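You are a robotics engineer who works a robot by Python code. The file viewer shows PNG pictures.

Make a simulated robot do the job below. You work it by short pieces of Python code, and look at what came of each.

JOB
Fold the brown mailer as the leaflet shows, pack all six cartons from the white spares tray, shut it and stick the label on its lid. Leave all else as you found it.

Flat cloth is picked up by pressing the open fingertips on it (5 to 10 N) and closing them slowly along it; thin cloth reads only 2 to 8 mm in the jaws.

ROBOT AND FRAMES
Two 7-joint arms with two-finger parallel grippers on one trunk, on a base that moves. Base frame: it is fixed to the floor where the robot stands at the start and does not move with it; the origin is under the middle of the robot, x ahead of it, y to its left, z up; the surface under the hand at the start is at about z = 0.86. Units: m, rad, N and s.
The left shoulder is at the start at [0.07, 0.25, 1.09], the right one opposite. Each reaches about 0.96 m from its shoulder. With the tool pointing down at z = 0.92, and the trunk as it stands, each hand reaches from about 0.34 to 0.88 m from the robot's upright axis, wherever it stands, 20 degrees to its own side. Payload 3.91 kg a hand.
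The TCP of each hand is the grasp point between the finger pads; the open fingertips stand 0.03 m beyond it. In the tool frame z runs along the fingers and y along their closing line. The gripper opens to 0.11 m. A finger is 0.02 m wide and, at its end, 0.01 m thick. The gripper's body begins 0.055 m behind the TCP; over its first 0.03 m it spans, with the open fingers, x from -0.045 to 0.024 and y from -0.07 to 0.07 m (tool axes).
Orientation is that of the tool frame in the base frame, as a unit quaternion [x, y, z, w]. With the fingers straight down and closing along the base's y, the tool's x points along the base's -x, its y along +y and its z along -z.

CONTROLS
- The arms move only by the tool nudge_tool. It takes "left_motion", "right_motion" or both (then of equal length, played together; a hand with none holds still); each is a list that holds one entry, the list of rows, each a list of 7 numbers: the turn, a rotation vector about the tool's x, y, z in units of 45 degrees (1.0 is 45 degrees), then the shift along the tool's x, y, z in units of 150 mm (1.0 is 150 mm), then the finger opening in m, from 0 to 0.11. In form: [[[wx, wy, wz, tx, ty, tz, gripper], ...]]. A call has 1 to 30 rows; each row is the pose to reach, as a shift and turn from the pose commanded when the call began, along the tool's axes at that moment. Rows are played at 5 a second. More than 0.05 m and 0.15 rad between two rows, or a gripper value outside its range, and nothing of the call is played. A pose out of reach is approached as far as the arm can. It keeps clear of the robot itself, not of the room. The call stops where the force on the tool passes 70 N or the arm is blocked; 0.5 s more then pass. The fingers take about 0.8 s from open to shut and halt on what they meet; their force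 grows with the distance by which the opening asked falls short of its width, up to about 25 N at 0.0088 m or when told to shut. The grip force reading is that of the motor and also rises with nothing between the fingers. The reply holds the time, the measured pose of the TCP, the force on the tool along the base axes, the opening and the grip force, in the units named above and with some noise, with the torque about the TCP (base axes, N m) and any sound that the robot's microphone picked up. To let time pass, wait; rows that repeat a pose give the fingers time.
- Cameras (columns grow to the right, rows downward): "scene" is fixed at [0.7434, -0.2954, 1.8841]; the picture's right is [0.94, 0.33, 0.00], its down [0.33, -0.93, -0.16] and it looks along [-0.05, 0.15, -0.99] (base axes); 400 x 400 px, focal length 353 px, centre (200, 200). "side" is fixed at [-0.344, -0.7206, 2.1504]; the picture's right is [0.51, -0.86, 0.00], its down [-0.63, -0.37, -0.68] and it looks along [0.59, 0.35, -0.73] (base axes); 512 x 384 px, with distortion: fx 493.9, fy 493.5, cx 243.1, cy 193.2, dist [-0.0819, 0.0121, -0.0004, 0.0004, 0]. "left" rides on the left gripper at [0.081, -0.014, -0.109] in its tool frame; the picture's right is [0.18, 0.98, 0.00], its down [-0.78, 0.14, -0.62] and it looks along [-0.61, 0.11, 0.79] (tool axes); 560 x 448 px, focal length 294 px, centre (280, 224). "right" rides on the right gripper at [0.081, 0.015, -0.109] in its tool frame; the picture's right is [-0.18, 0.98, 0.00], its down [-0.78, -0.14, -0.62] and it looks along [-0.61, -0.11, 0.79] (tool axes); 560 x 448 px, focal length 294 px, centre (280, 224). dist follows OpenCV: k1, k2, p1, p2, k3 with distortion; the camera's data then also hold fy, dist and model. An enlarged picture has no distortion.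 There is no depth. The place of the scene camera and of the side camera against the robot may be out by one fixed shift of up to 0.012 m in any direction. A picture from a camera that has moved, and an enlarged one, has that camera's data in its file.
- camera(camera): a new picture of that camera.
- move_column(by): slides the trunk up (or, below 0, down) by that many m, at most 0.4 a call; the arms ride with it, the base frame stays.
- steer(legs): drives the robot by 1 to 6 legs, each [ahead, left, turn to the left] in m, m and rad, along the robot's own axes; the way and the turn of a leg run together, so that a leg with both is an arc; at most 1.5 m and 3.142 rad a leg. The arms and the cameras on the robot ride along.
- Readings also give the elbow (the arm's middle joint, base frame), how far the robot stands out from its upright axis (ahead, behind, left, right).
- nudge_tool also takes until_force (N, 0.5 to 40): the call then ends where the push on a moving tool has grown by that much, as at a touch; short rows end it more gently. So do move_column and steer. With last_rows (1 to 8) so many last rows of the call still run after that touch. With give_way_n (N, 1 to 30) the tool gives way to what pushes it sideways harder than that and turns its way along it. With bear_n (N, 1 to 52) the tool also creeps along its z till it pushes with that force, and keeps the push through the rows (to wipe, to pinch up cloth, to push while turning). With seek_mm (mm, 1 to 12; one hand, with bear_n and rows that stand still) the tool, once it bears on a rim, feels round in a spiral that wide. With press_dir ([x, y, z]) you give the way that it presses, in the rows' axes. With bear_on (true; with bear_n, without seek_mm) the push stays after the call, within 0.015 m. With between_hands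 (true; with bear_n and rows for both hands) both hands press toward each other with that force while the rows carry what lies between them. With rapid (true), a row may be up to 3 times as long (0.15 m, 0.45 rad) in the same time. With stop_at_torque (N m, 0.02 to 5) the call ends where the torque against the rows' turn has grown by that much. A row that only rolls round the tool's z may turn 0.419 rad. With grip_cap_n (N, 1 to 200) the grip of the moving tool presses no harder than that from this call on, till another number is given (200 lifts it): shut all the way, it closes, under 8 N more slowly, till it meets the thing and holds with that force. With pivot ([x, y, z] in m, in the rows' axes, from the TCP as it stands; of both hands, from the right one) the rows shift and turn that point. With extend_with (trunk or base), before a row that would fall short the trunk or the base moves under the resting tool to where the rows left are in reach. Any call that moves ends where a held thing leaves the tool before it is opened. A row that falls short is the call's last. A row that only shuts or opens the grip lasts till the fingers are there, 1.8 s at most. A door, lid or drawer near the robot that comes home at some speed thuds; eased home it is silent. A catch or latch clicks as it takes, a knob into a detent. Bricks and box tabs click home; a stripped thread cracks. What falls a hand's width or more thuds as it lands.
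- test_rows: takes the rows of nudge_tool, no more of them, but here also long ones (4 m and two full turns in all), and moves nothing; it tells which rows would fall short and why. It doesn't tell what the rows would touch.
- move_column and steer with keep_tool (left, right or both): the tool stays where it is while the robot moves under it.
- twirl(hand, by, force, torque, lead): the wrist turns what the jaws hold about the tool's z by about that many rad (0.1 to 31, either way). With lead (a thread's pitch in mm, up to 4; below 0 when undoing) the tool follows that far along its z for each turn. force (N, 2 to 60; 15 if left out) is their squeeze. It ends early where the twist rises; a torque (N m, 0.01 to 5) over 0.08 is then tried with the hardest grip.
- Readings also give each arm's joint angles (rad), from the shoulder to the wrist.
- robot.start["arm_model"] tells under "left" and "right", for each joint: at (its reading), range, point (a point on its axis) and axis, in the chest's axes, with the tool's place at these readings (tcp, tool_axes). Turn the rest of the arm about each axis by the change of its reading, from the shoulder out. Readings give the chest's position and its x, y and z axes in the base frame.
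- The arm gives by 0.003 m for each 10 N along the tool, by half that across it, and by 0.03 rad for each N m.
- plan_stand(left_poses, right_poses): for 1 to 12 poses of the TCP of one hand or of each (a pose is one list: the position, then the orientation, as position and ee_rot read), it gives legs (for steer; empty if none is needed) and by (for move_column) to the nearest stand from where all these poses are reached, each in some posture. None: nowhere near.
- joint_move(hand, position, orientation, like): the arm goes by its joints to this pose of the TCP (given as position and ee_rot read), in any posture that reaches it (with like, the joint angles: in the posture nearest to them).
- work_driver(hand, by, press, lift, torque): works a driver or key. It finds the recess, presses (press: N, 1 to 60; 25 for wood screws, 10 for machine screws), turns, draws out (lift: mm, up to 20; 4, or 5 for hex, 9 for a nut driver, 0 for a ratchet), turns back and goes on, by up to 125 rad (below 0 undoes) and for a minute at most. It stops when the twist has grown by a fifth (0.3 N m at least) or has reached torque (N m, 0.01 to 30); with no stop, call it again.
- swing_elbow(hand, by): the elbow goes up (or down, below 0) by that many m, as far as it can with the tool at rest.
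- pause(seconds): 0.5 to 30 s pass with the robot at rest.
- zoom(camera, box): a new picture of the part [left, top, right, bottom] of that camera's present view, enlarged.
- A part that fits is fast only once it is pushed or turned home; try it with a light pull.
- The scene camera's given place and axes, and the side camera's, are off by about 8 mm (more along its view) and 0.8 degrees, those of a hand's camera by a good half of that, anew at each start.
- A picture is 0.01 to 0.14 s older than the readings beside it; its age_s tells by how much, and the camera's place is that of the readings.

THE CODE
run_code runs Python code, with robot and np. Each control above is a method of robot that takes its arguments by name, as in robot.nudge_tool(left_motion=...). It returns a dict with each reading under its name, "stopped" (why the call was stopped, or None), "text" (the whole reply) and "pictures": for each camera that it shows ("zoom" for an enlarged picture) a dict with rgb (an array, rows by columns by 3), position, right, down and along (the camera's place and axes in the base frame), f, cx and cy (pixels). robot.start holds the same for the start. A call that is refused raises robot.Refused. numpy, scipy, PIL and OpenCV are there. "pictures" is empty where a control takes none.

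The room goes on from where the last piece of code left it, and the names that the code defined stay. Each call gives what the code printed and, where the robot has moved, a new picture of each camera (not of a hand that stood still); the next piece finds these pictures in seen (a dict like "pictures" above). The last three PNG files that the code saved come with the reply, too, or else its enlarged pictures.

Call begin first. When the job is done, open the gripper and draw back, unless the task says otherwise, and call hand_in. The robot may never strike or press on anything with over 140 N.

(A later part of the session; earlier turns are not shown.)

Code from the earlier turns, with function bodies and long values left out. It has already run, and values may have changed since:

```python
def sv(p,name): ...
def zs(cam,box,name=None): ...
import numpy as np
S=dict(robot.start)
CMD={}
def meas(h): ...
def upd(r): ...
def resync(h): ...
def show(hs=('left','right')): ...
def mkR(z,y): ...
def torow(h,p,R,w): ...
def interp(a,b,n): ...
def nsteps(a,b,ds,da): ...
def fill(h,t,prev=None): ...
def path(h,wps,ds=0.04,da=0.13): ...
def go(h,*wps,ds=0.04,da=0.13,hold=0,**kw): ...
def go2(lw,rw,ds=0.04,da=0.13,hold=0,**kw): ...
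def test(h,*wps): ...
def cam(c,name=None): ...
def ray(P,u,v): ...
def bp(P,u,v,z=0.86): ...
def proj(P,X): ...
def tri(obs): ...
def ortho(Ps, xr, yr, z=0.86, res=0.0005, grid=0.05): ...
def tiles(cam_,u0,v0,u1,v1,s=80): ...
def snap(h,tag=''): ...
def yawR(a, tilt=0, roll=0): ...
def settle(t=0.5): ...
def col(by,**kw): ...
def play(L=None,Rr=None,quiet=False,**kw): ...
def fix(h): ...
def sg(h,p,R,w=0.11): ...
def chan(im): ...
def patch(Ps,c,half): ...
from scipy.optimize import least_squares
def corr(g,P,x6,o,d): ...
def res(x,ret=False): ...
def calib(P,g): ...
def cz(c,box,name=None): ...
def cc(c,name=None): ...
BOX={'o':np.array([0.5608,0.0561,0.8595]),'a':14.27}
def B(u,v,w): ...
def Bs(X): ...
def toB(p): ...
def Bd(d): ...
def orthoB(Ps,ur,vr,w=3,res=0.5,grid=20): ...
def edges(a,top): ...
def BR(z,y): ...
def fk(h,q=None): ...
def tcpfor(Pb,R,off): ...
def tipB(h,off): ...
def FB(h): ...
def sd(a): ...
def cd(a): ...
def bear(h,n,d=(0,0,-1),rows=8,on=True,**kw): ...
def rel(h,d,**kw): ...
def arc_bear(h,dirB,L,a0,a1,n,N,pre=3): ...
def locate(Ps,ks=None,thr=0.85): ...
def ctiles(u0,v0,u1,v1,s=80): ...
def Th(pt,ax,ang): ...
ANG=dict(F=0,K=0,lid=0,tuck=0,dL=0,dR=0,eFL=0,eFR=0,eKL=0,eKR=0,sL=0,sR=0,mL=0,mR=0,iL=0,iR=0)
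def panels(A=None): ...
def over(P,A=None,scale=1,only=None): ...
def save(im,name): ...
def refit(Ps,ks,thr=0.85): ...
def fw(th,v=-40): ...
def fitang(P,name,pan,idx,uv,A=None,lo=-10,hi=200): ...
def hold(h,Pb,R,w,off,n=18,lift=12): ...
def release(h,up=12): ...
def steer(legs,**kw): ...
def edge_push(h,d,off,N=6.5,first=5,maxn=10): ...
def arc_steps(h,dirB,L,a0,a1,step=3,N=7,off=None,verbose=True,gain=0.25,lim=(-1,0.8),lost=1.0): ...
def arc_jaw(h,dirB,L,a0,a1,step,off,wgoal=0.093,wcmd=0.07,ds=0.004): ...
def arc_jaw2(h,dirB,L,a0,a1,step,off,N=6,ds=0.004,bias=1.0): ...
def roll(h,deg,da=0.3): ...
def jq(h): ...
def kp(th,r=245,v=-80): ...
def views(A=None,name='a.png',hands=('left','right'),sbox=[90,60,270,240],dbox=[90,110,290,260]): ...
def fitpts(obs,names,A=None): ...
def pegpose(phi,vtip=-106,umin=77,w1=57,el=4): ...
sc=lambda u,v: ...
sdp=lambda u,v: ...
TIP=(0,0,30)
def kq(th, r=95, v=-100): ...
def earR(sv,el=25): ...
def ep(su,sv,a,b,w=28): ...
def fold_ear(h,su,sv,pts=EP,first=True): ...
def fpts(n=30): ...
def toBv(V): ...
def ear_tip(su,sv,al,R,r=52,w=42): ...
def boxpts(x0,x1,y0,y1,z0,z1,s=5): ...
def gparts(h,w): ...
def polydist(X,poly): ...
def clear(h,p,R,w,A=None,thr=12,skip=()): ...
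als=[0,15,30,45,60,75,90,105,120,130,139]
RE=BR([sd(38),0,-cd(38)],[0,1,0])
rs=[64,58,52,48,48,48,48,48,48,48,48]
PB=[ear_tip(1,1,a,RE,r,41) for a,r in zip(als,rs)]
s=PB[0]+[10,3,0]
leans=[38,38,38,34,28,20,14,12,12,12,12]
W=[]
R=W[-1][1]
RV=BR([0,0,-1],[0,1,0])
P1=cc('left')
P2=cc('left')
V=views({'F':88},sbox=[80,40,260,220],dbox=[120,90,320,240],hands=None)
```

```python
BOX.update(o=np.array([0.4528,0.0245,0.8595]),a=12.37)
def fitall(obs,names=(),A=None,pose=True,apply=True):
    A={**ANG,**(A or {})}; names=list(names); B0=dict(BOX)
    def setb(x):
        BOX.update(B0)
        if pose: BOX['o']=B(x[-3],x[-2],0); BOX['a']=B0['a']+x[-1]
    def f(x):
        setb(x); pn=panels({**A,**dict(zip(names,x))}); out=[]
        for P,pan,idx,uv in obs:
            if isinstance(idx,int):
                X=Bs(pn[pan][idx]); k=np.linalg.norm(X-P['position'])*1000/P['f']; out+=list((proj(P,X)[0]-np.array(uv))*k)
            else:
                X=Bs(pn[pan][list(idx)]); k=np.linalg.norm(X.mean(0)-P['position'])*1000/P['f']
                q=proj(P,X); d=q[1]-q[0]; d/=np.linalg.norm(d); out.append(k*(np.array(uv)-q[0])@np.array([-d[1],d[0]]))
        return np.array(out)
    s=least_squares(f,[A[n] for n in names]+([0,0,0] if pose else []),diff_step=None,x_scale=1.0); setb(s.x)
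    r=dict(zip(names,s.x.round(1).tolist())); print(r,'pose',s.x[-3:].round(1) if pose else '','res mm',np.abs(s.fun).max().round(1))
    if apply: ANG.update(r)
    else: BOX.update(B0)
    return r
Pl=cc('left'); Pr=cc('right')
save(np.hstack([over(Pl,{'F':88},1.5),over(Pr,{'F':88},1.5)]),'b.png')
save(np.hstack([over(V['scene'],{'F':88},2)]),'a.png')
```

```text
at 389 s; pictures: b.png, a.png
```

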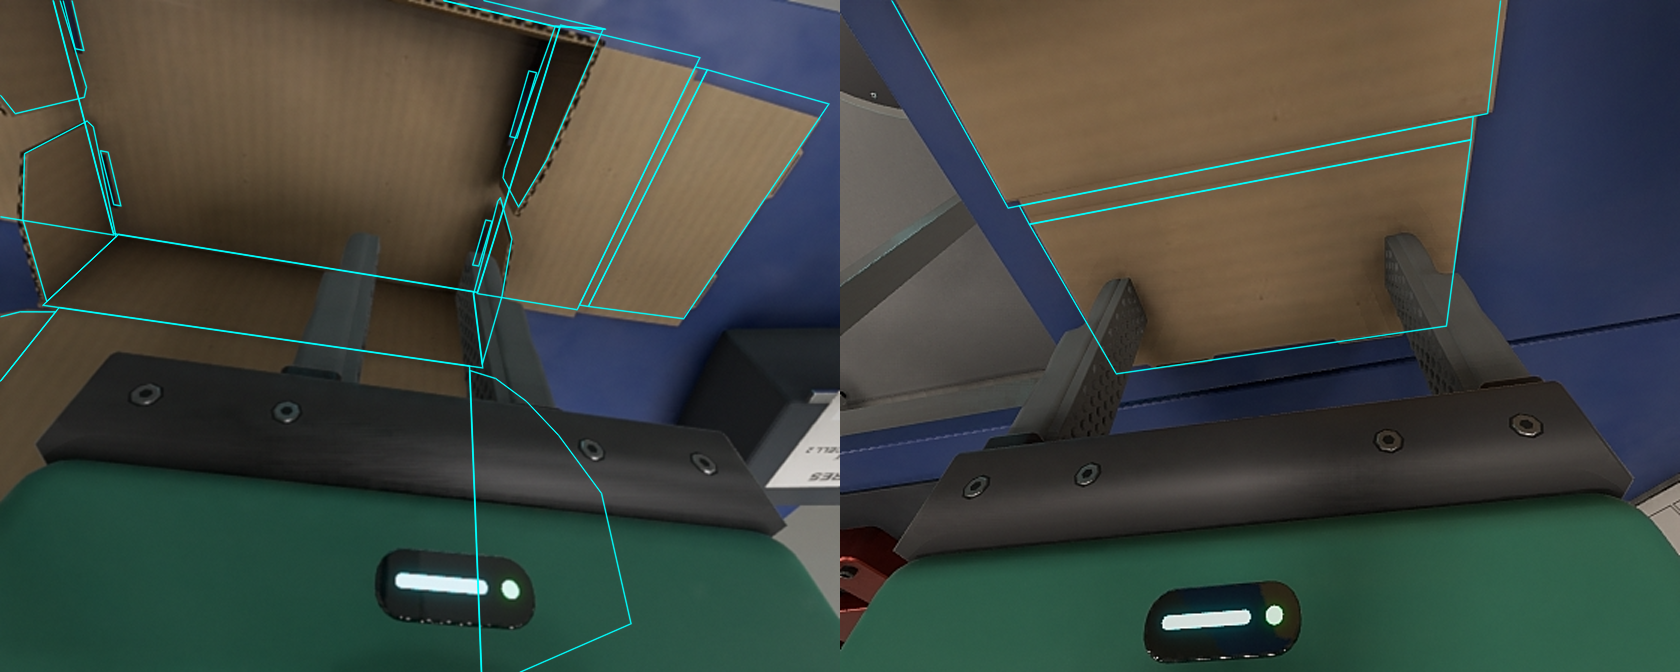

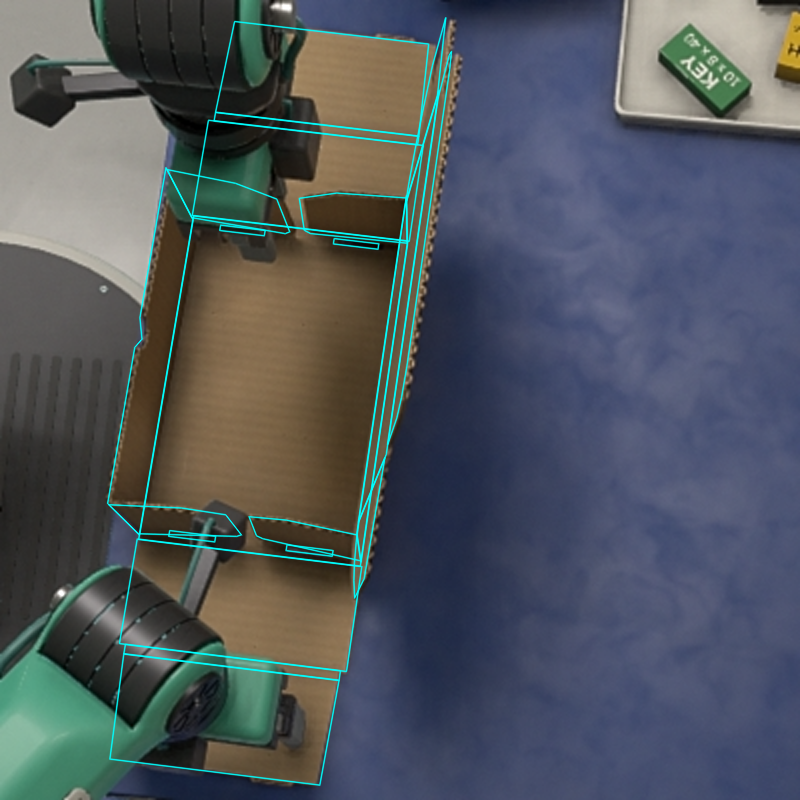

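```python
hl=lambda u,v:(u/1.5,v/1.5)
hr=lambda u,v:((u-840)/1.5,v/1.5)
fitall([(Pl,'iL',1,hl(819,118)),(Pl,'iL',2,hl(683,326)),(Pr,'sR',1,hr(1009,201)),(Pr,'sR',2,hr(1492,112)),(V['scene'],'iL',2,sc(436,45))])
ANG.update(F=88,eFL=92,eKL=92)
RV=BR([0,0,-1],[0,1,0])
hold('left',(0,68),RV,0.03,(0,0,30),n=25)
release('right',30)
RS=BR([0,sd(2.5),-cd(2.5)],[0,1,0]); OFS=(0,-50,30)
go('right',(B(0,-240,130),),(tcpfor((0,-274,100),RS,OFS),RS,0.10)); 
go('right',(tcpfor((0,-274,12),RS,OFS),),hold=1); fix('right'); jq('right')
rel('right',(0,0,-16),ds=0.002,until_force=3,quiet=True); print(tipB('right',OFS),FB('right'))
P=cc('right'); save(over(P,None,2),'a.png')
```

```text
{} pose [ 3.5  0.9 -0.6] res mm 3.0
hold left [ 2.1 68.8  4.1] [-1.6  4.1 24.4]
right q [0.935, 1.182, -1.36, 2.122, -1.951, 1.335, -2.131] elbow,wrist [[-207.0, -533.0, 316.0], [-1.0, -236.0, 236.0]]
[   2.4687 -274.0453    0.717 ] [ 0.8402 -0.3796  1.4   ]
at 404 s; pictures: scene, right, left, side, a.png
```

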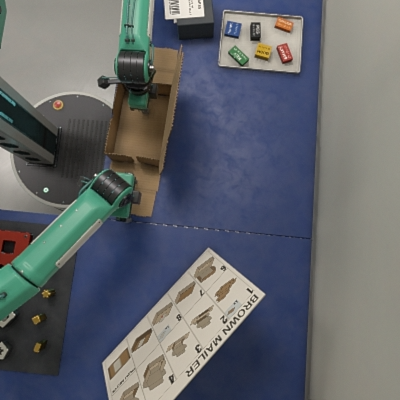

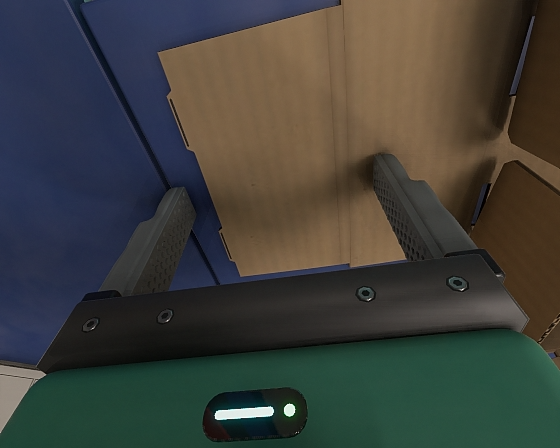

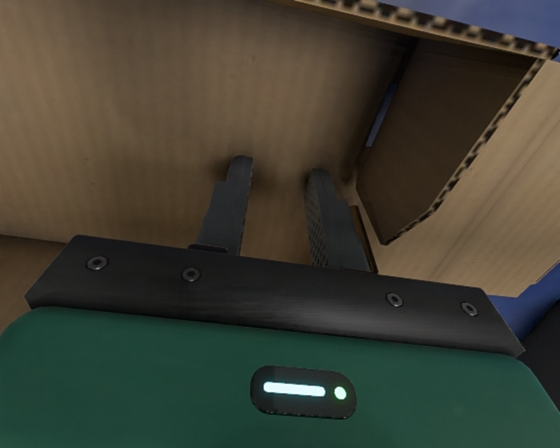

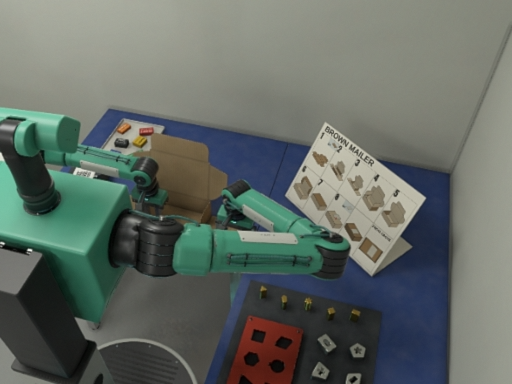

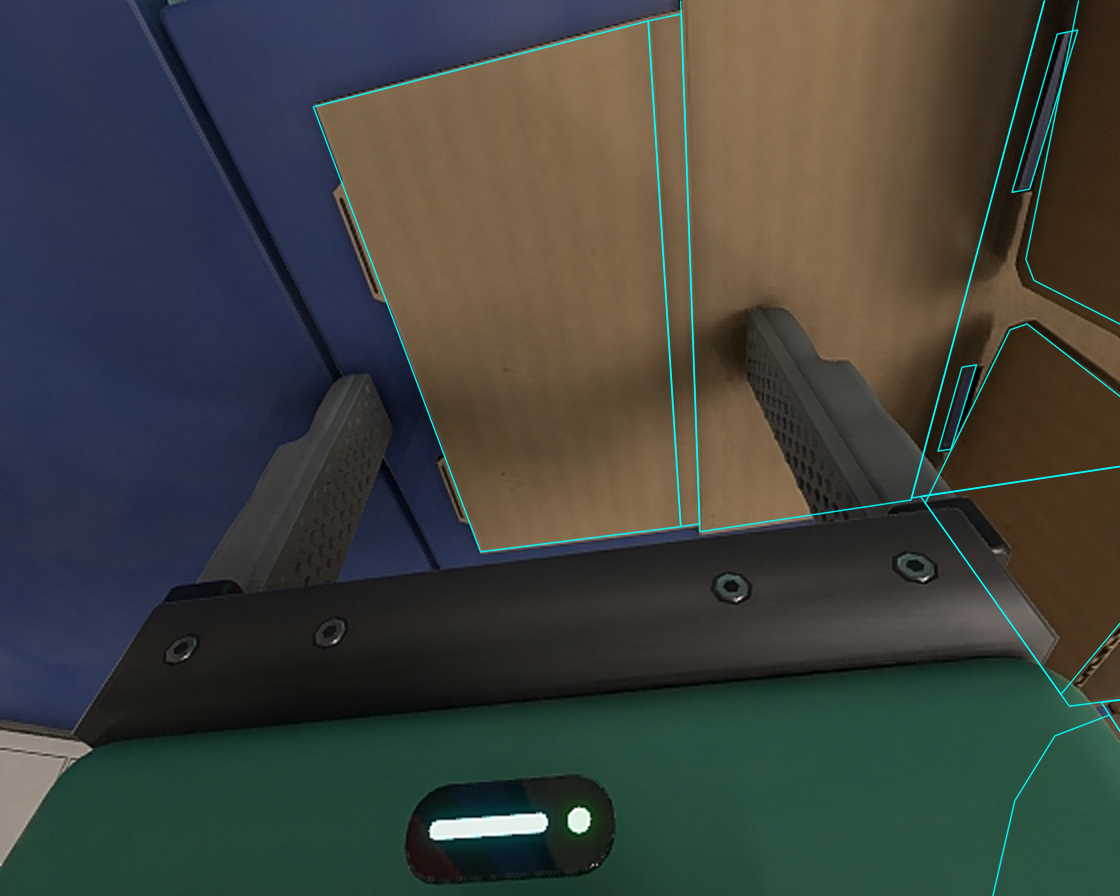

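```python
ANG.update(eKR=93,eFR=93)
def side_lift(h,sv,off,a0,a1,step=2.5,N=6.5,rmin=132):
    d=np.array([0,-sv,0.]); up=np.array([0,0,1.]); a=a0
    while a<a1-1e-6:
        t=toB(CMD[h][0]+CMD[h][1].apply(np.array(off)/1000)); q=np.array([sv*t[1]-116,t[2]]); r=np.linalg.norm(q)
        rad=-d*cd(a)+up*sd(a); c=np.clip((N-FB(h)@rad)*0.3,-0.7,1.2)
        if r-c<rmin: c=0
        a2=np.degrees(np.arctan2(q[1],q[0]))+step; q2=(r-c)*np.array([cd(a2),sd(a2)])
        rel(h,(0,sv*(q2[0]-q[0]),q2[1]-q[1]),ds=0.004,hold=1); a=a2
        F=FB(h); rad=-d*cd(a)+up*sd(a); tan=d*sd(a)+up*cd(a)
        print(round(a),'r %.1f'%(r-c),tipB(h,off).round(1),'Fr %.1f Ft %.1f'%(F@rad,F@tan),F.round(1))
        if np.linalg.norm(F[1:])<1.2: print('lost?'); return False
    return True
if edge_push('right',(0,1,0),OFS,N=6.5,first=7):
    ims=[zs('right',[130,140,270,252])['rgb']]
    side_lift('right',-1,OFS,0,20)
    ims.append(zs('right',[130,140,270,252])['rgb']); save(np.hstack(ims),'a.png')
```

```text
[   2.4 -265.4    0.4] [-1.9 -1.2  0.5]
[   2.5 -265.     0.2] [-0.9 -2.4  2.9]
[   2.5 -263.7    0.8] [ 0.5 -1.2  1.9]
[   2.3 -262.6    0.9] [ 0.2 -2.8  0.8]
[   2.3 -262.4    0.9] [ 1.  -4.6  1.2]
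[   3.1 -262.2    1. ] [ 0.8 -5.6  4.2]
[   2.8 -261.2    0.6] [ -0.  -10.5   1.9]
3 r 141.2 [   3.4 -260.9    7.9] Fr 11.5 Ft -0.1 [  1.1 -11.5   0.5]
5 r 141.9 [   2.  -259.7   13.7] Fr 8.7 Ft -0.3 [-0.8 -8.7  0.5]
8 r 142.6 [   2.4 -259.6   20.3] Fr 6.9 Ft 0.2 [ 0.9 -6.8  1.1]
10 r 142.7 [   3.1 -259.    25.4] Fr 6.3 Ft -0.1 [ 0.8 -6.2  1. ]
13 r 142.7 [   2.4 -257.6   31.8] Fr 5.8 Ft 0.0 [ 0.3 -5.7  1.3]
15 r 142.5 [   3.7 -255.7   36.9] Fr 4.0 Ft -0.8 [-0.4 -4.1  0.3]
18 r 141.7 [   3.1 -253.3   42.9] Fr 4.4 Ft -0.5 [ 0.5 -4.3  0.9]
20 r 141.1 [   2.5 -250.9   47.6] Fr 5.0 Ft -1.0 [-1.2 -5.1  0.8]
at 416 s; pictures: scene, right, side, a.png
```

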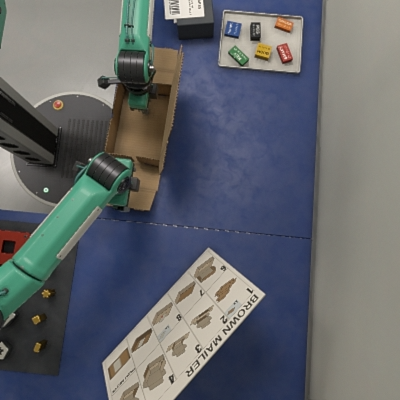

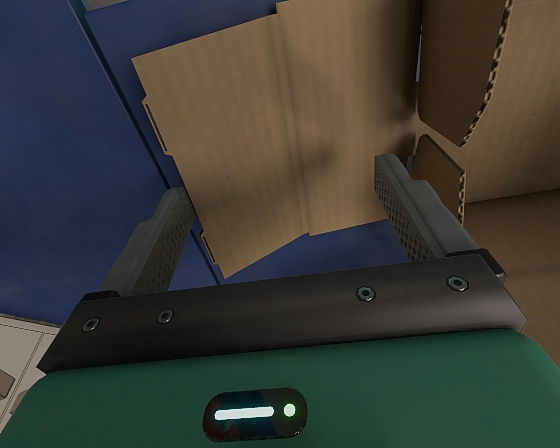

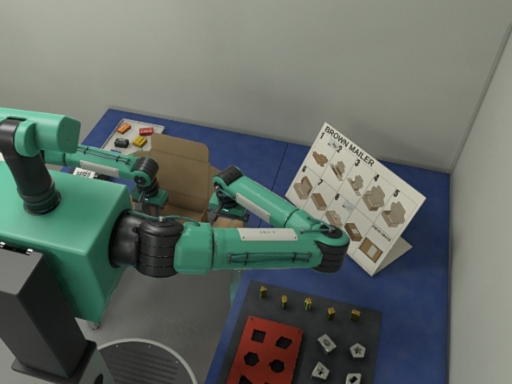

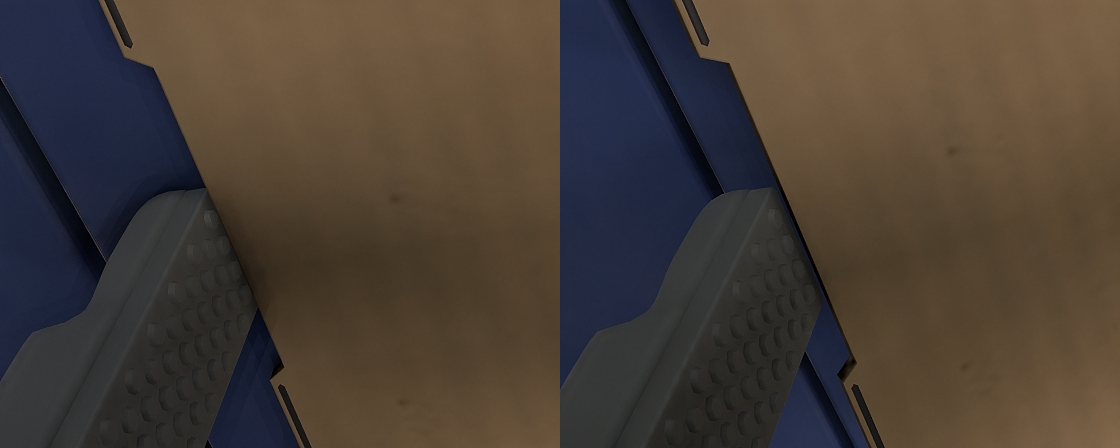

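```python
ims=[]
for a0,a1 in((20,30),(30,38),(38,46)):
    ok=side_lift('right',-1,OFS,a0,a1,N=5.5,rmin=126)
    ims.append(zs('right',[130,140,270,252])['rgb'])
    if not ok: break
save(np.hstack(ims),'a.png')
P=cc('right'); save(over(P,{'sR':20,'mR':25,'iR':25},2),'b.png')
```

```text
23 r 141.0 [   2.1 -244.4   53.4] Fr 1.1 Ft -0.3 [-0.4 -1.1  0.1]
lost?
at 417 s; pictures: scene, right, side, a.png, b.png
```

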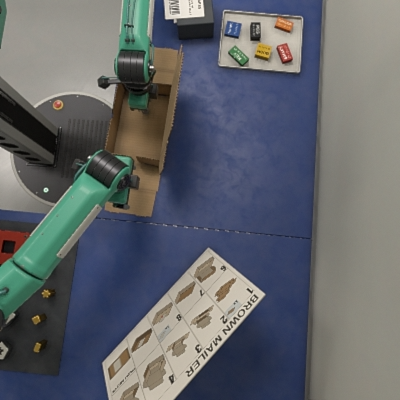

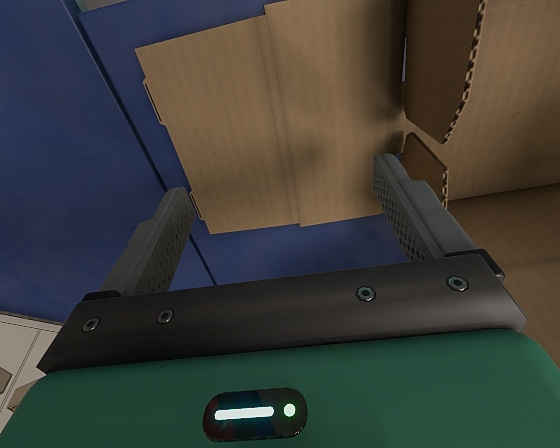

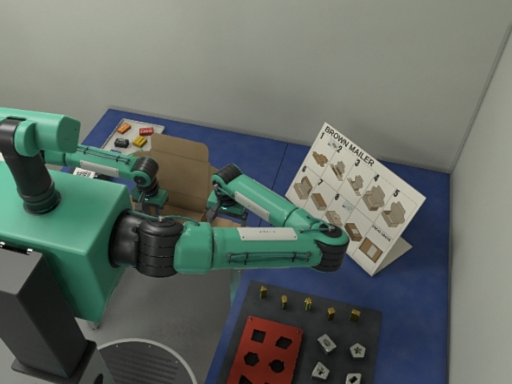

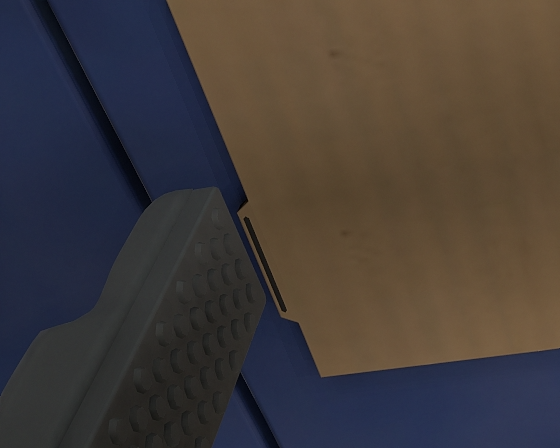

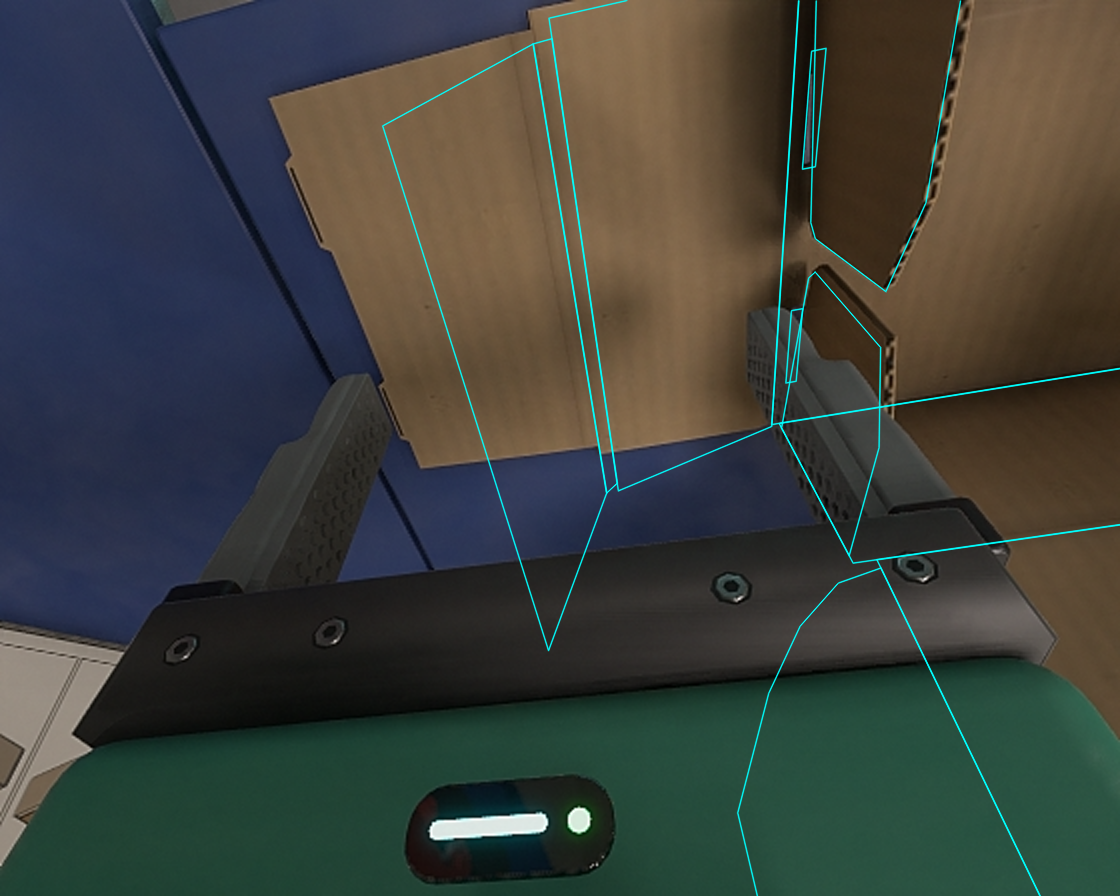

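```python
r=fitall([(P,'iR',1,sc(270,98)),(P,'iR',2,sc(422,468)),(P,'sR',1,sc(528,10)),(P,'sR',2,sc(598,454))],['sR','iR'],{'mR':5},pose=False)
ANG['mR']=5
print(panels()['iR'].round(1))
```

```text
{'sR': -0.4, 'iR': -6.1} pose  res mm 2.9
[[ -71.5 -194.     2. ]
 [ -69.  -264.     0.2]
 [  69.  -264.     0.2]
 [  71.5 -194.     2. ]]
at 417 s; pictures: none, as the robot has not moved
```

```python
ANG.update(sR=0,mR=0,iR=0)
def strip_lift(h,sv,off,a1=64,step=5,N=8.5):
    d=np.array([0,-sv,0.]); up=np.array([0,0,1.]); a=0; L=73
    while a<a1-1e-6:
        rad=-d*cd(a)+up*sd(a); c=np.clip((N-FB(h)@rad)*0.3,-0.6,1.3)+0.25
        b=a+step
        rel(h,d*L*(cd(a)-cd(b))+up*L*(sd(b)-sd(a))-rad*c,ds=0.004); a=b
        F=FB(h); rad=-d*cd(a)+up*sd(a); tan=d*sd(a)+up*cd(a)
        print(round(a),tipB(h,off).round(1),'Fr %.1f Ft %.1f'%(F@rad,F@tan),F.round(1))
        if np.linalg.norm(F[1:])<1.5: print('lost?'); return False
    return True
def engage(h,sv,R,off,N=7.5):
    resync(h)
    go(h,(tcpfor((0,sv*272,max(30,tipB(h,off)[2])),R,off),R,0.10),(tcpfor((0,sv*272,10),R,off),),hold=1)
    rel(h,(0,0,-14),ds=0.002,until_force=3,quiet=True); print(tipB(h,off).round(1))
    return edge_push(h,(0,-sv,0),off,N=N,first=7)
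RS=BR([0,sd(2.2),-cd(2.2)],[0,1,0])
if engage('right',-1,RS,OFS):
    strip_lift('right',-1,OFS)
P=cc('right'); save(over(P,{'sR':0,'mR':32,'iR':32},2),'b.png')
```

```text
[   1.  -272.9    2. ]
[   1.4 -265.8    1.1] [ 0.9 -1.2  2.2]
[   1.  -263.1    1.3] [ 0.3 -1.7  1.9]
[   1.1 -261.8    0.9] [ 0.4 -1.1  1.6]
[   0.8 -262.4    0.8] [ 0.3 -3.9  3.5]
[   0.9 -262.     0.8] [ 0.6 -5.1  1.2]
[   1.3 -262.6    1.4] [-1.6 -7.3  1.6]
[   1.3 -262.2    1.4] [ 0.5 -9.8  0. ]
5 [  -0.  -260.7    8.1] Fr 9.6 Ft -1.1 [ 0.9 -9.7 -0.3]
10 [  -0.6 -260.4   14.8] Fr 11.0 Ft -0.9 [ -0.3 -11.    1. ]
15 [  -0.8 -258.7   20.5] Fr 9.6 Ft -2.3 [-1.8 -9.8  0.3]
20 [   1.  -257.6   25.9] Fr 11.3 Ft -0.9 [  0.7 -11.    3. ]
25 [   0.6 -253.9   32.7] Fr 9.2 Ft -1.7 [ 1.3 -9.1  2.3]
30 [   0.6 -251.4   37.9] Fr 8.6 Ft -1.3 [-1.  -8.1  3.2]
35 [   1.1 -248.6   43.9] Fr 9.1 Ft -1.3 [-1.3 -8.2  4.2]
40 [   0.3 -243.3   49.6] Fr 9.9 Ft -1.4 [ 1.7 -8.5  5.3]
45 [   0.4 -237.9   55.4] Fr 10.0 Ft -1.7 [-0.2 -8.2  5.9]
50 [  -0.3 -233.2   58.3] Fr 7.2 Ft -1.3 [ 0.1 -5.6  4.7]
55 [   0.2 -227.7   63.7] Fr 6.9 Ft -2.1 [ 1.3 -5.7  4.4]
60 [  -0.2 -223.1   65.5] Fr 9.2 Ft -1.7 [ 0.3 -6.1  7.1]
65 [   0.  -216.9   68.2] Fr 8.7 Ft -2.0 [-1.8 -5.5  7. ]
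at 436 s; pictures: scene, right, side, b.png
```

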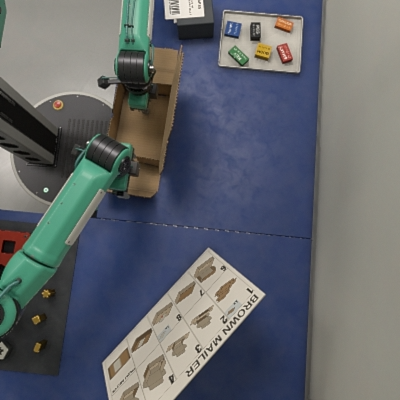

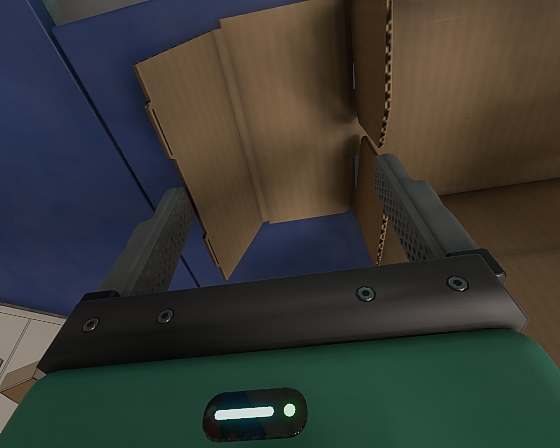

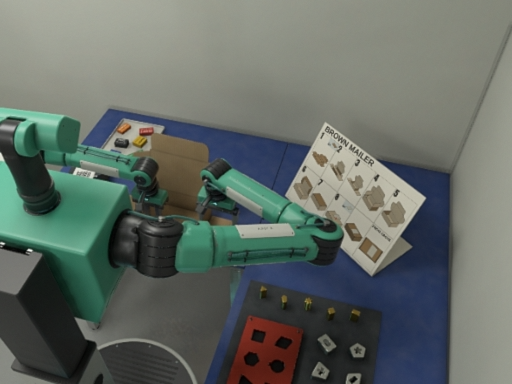

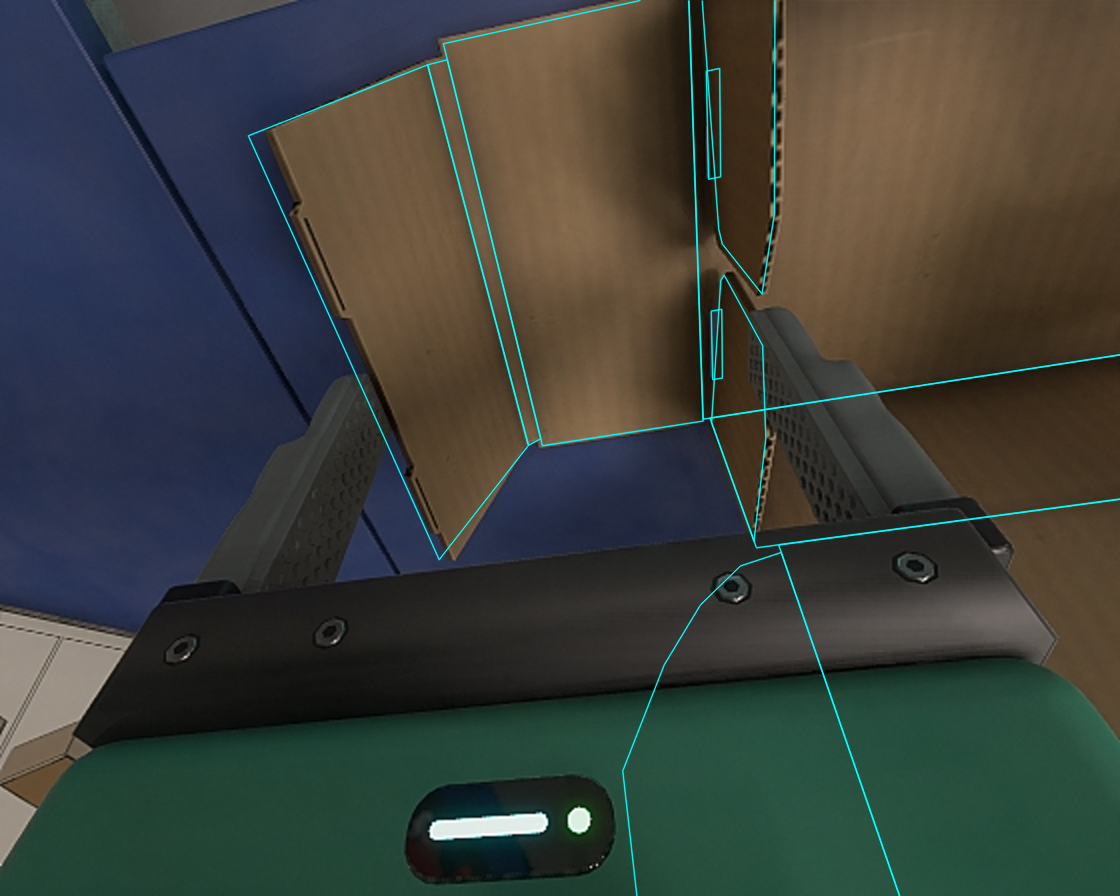

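```python
rel('right',(0,-25,4),ds=0.008); rel('right',(0,-25,0),ds=0.008,hold=2)
P=cc('right'); save(over(P,{'sR':0,'mR':14,'iR':14},2),'b.png')
```

```text
at 439 s; pictures: scene, right, side, b.png
```

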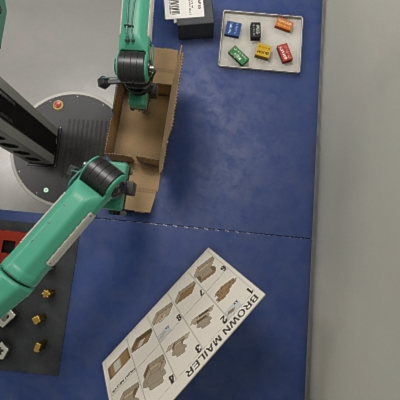

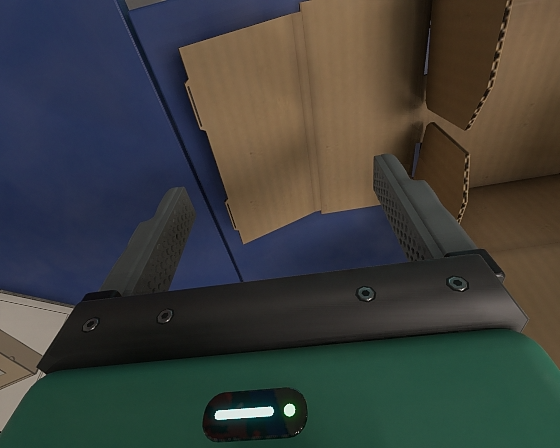

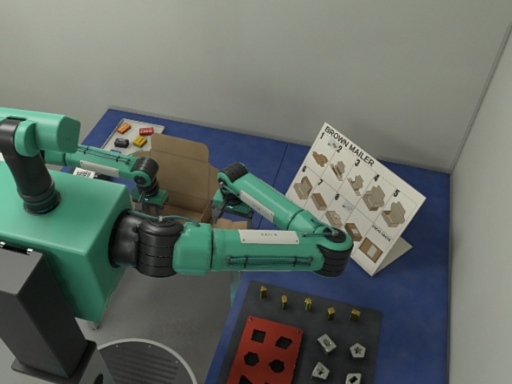

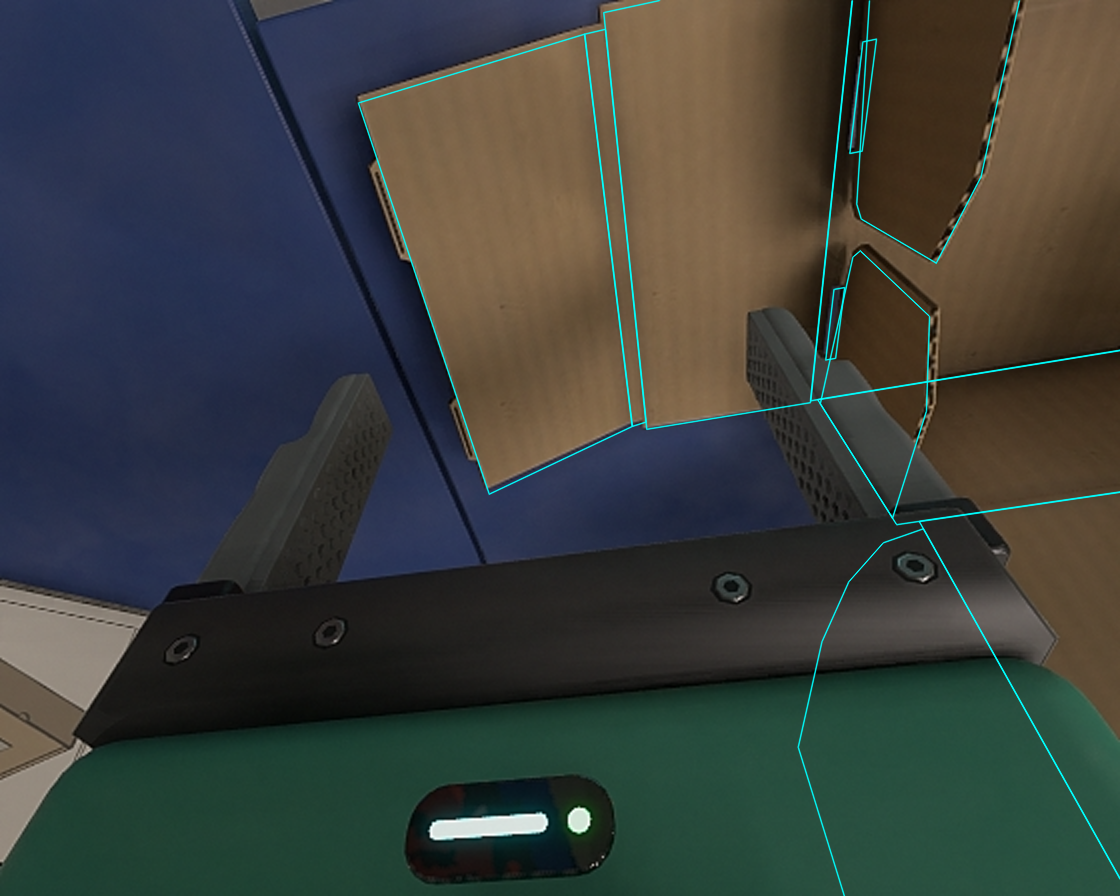

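```python
ANG.update(sR=0,mR=14,iR=14)
def chain(s,phi):
    """in (outward distance from box centre, height): second crease point, direction and outer normal of the inner flap"""
    p=np.array([116,2.])+71.5*np.array([cd(s),sd(s)])+6.5*np.array([cd(s+phi/2),sd(s+phi/2)])
    psi=s+phi; return p,np.array([cd(psi),sd(psi)]),np.array([sd(psi),-cd(psi)]),psi
def side_pose(sv,s,phi,op=None,vout=None,u=0):
    p,e,n,psi=chain(s,phi)
    if psi<=90: c=p+70*e+1.5*n; pad=c[0]+10; w=c[1]-17
    elif psi<=180: c=p+54*e+1.5*n; pad=c[0]+10; w=c[1]
    else: c=p+45*e+1.5*n; pad=c[0]; w=c[1]
    if vout is not None: op=vout-pad
    return (B(u,sv*(pad+op/2),w+30),BR([0,0,-1],[0,1,0]),max(op,0)/1000)
SEQ1=[(0,28),(3,42),(8,52),(20,54),(35,52),(50,50),(65,50),(80,50),(90,52)]
for s_,f_ in SEQ1+[(90,70),(90,90)]:
    t=side_pose(-1,s_,f_,70); print(s_,f_,toB(t[0]).round(),clear('right',*t,{'sR':s_,'mR':f_/2,'iR':f_/2},thr=8))
t=side_pose(-1,0,28,70); st=t[0]+Bd([0,-0.010,0])
test('right',(st+[0,0,0.06],t[1],t[2]),(st,),side_pose(-1,90,52,70),side_pose(-1,90,90,70),side_pose(-1,90,180,vout=118))
go('right',(st+[0,0,0.06],t[1],t[2]),(st,),ds=0.02,hold=1); fix('right'); jq('right')
ims=[]
for seg in (SEQ1[:4],SEQ1[4:6],SEQ1[6:]):
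    go('right',*[side_pose(-1,*x,70) for x in seg],ds=0.007,hold=2); print(seg[-1],FB('right').round(1),FB('left').round(1))
    ims.append(over(cc('right'),{'sR':seg[-1][0],'mR':seg[-1][1]/2,'iR':seg[-1][1]/2},1.25))
ims.append(over(cc('left'),{'sR':90,'mR':26,'iR':26},1.25))
save(np.vstack([np.hstack(ims[:2]),np.hstack(ims[2:])]),'a.png')
```

```text
0 28 [   0. -301.   48.] ['fing-iR -1']
3 42 [  -0. -289.   70.] ['fing-iR -0']
8 52 [  -0. -273.   88.] ['fing-iR -0']
20 54 [  -0. -253.  111.] ['fing-iR 0']
35 52 [   0. -228.  132.] ['fing-iR 0']
50 50 [  -0. -201.  146.] ['fing-iR -0']
65 50 [   0. -170.  153.] ['fing-iR 0']
80 50 [  -0. -138.  151.] ['fing-iR 0']
90 52 [   0. -117.  144.] ['fing-iR -0']
90 70 [   0. -107.  129.] ['fing-iR -0']
90 90 [  -0. -102.  110.] ['fing-iR 0']
every row is in reach
right q [0.916, 1.353, -1.339, 2.084, -1.899, 1.279, -2.321] elbow,wrist [[-258.0, -559.0, 347.0], [-4.0, -313.0, 238.0]]
(20, 54) [ 0.3 -0.3 -0.8] [-1.8  6.2 25.8]
(50, 50) [ 0.6 -1.   0.1] [-2.   5.6 25.3]
(90, 52) [ 0.  -0.4  1.2] [-0.9  5.4 24.7]
at 451 s; pictures: scene, right, side, a.png
```

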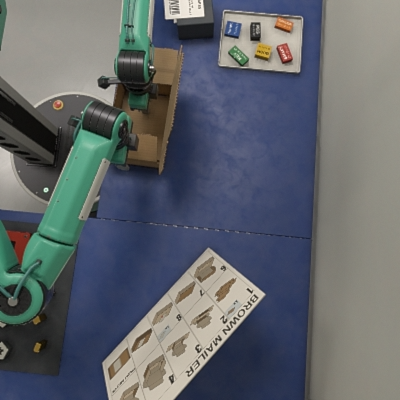

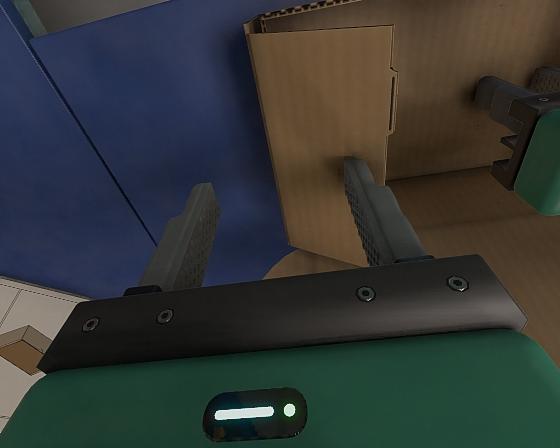

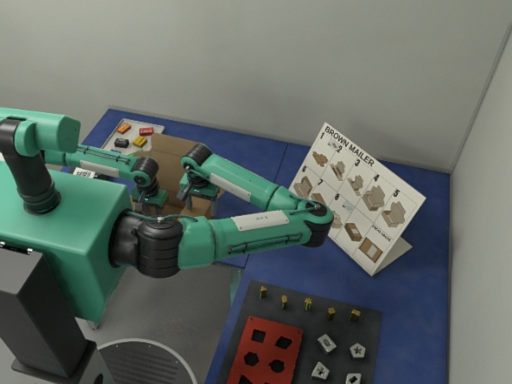

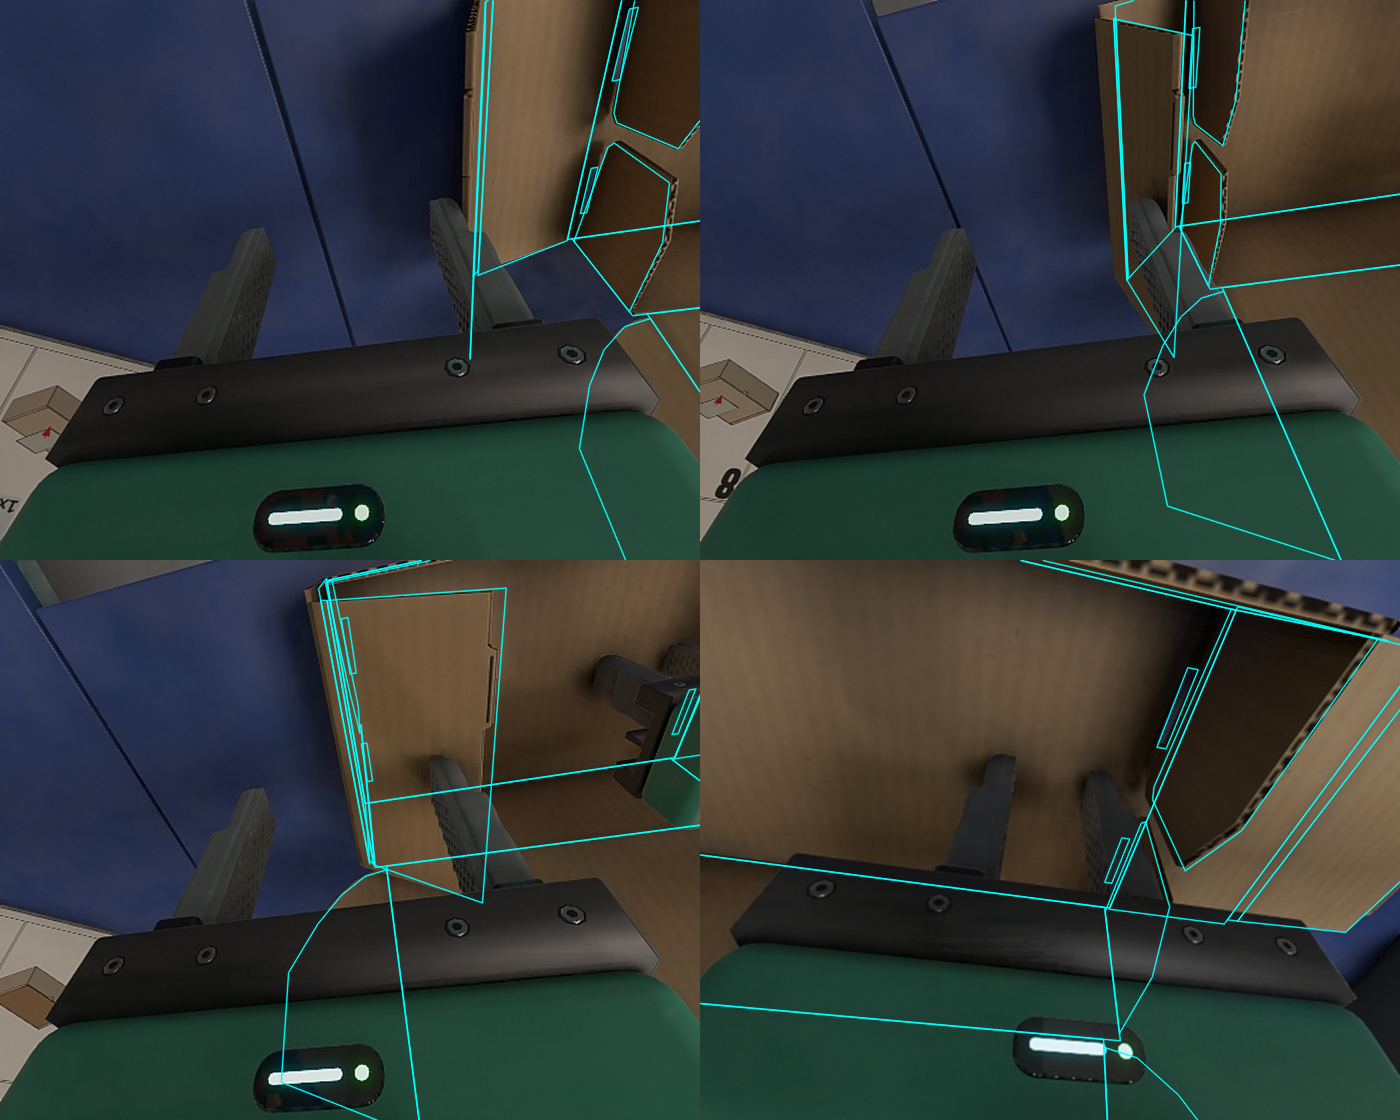

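```python
ims=[]
def rollseg(h,sv,seg):
    n='R' if sv<0 else 'L'
    go(h,*[side_pose(sv,90,f,vout=vo) for f,vo in seg],ds=0.005,hold=3); f=seg[-1][0]
    print(seg[-1],FB(h).round(1),S[h+'_width'],S[h+'_grasp_force'])
    P=cc(h); ims.append(over(P,{'s'+n:90,'m'+n:f/2,'i'+n:f/2},1.5)); return P
rollseg('right',-1,[(62,150),(72,145),(82,141),(90,138)])
rollseg('right',-1,[(100,138),(110,134)])
save(np.hstack(ims),'a.png')
```

```text
(90, 138) [-0.9  1.3  1.9] 0.0709 0.8
(110, 134) [-0.   0.4  2.2] 0.0657 0.1
at 455 s; pictures: scene, right, side, a.png
```

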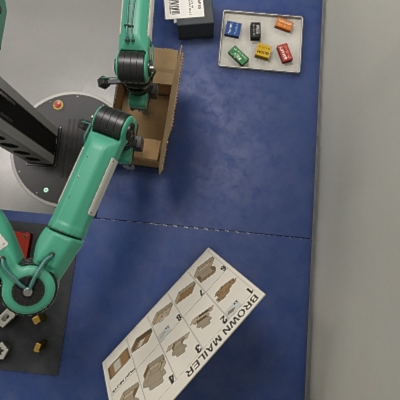

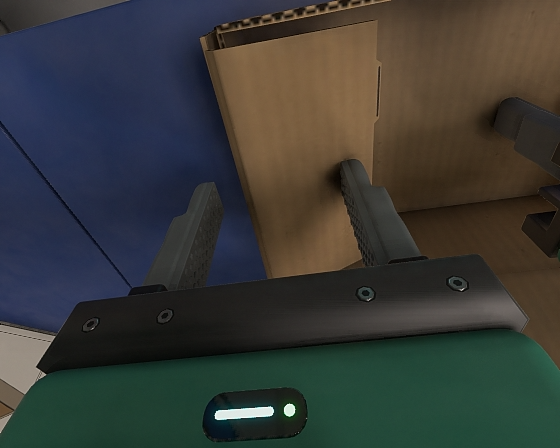

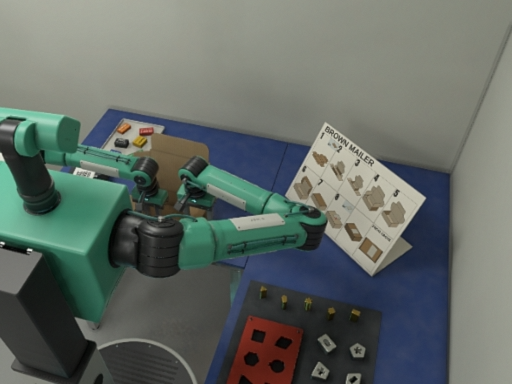

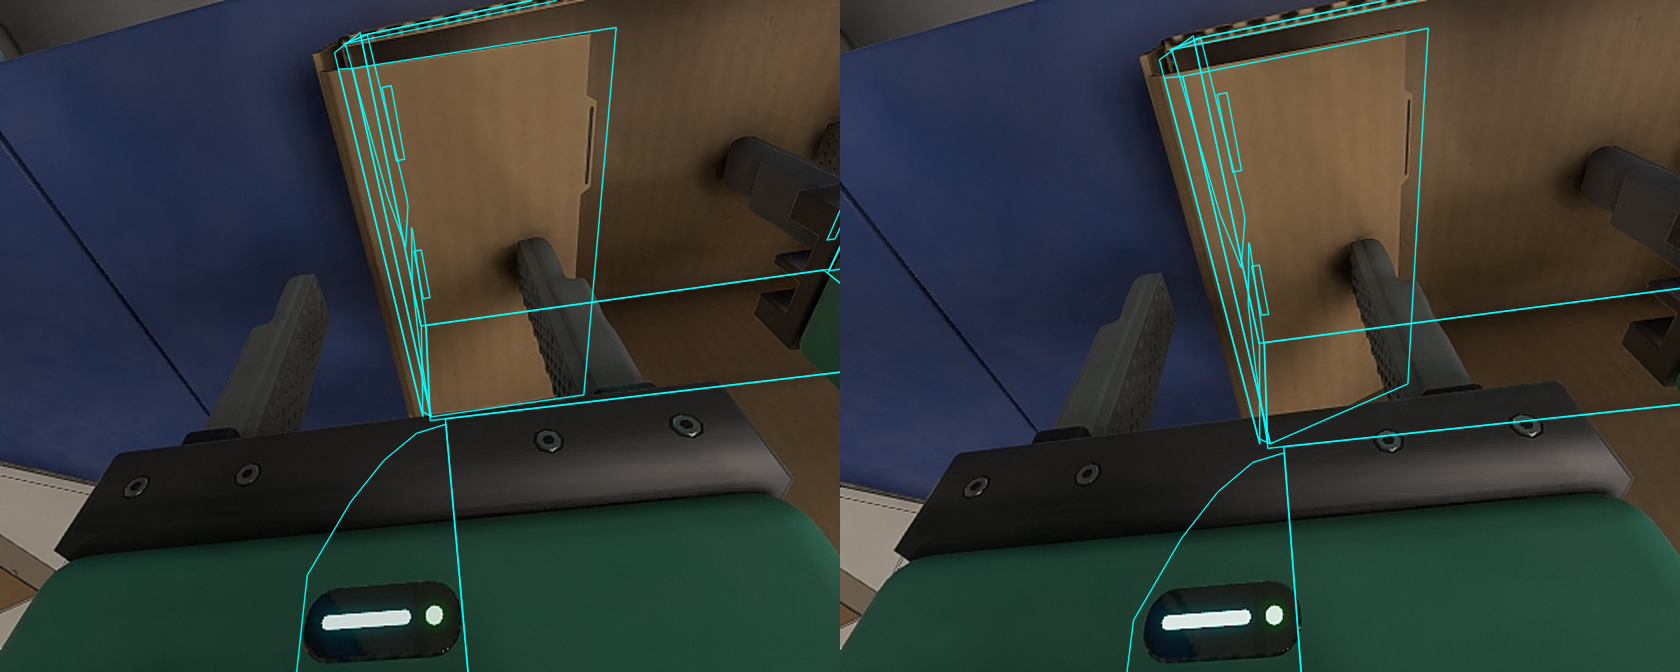

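```python
ims=[]
rollseg('right',-1,[(113,126),(118,120),(125,118.5)])
rollseg('right',-1,[(135,118.5),(145,118.5),(155,118.5)])
save(np.hstack(ims),'a.png')
```

```text
(125, 118.5) [1.4 0.7 2.1] 0.046 0.3
(155, 118.5) [-0.4  1.6  1.8] 0.0291 0.5
at 459 s; pictures: scene, right, side, a.png
```

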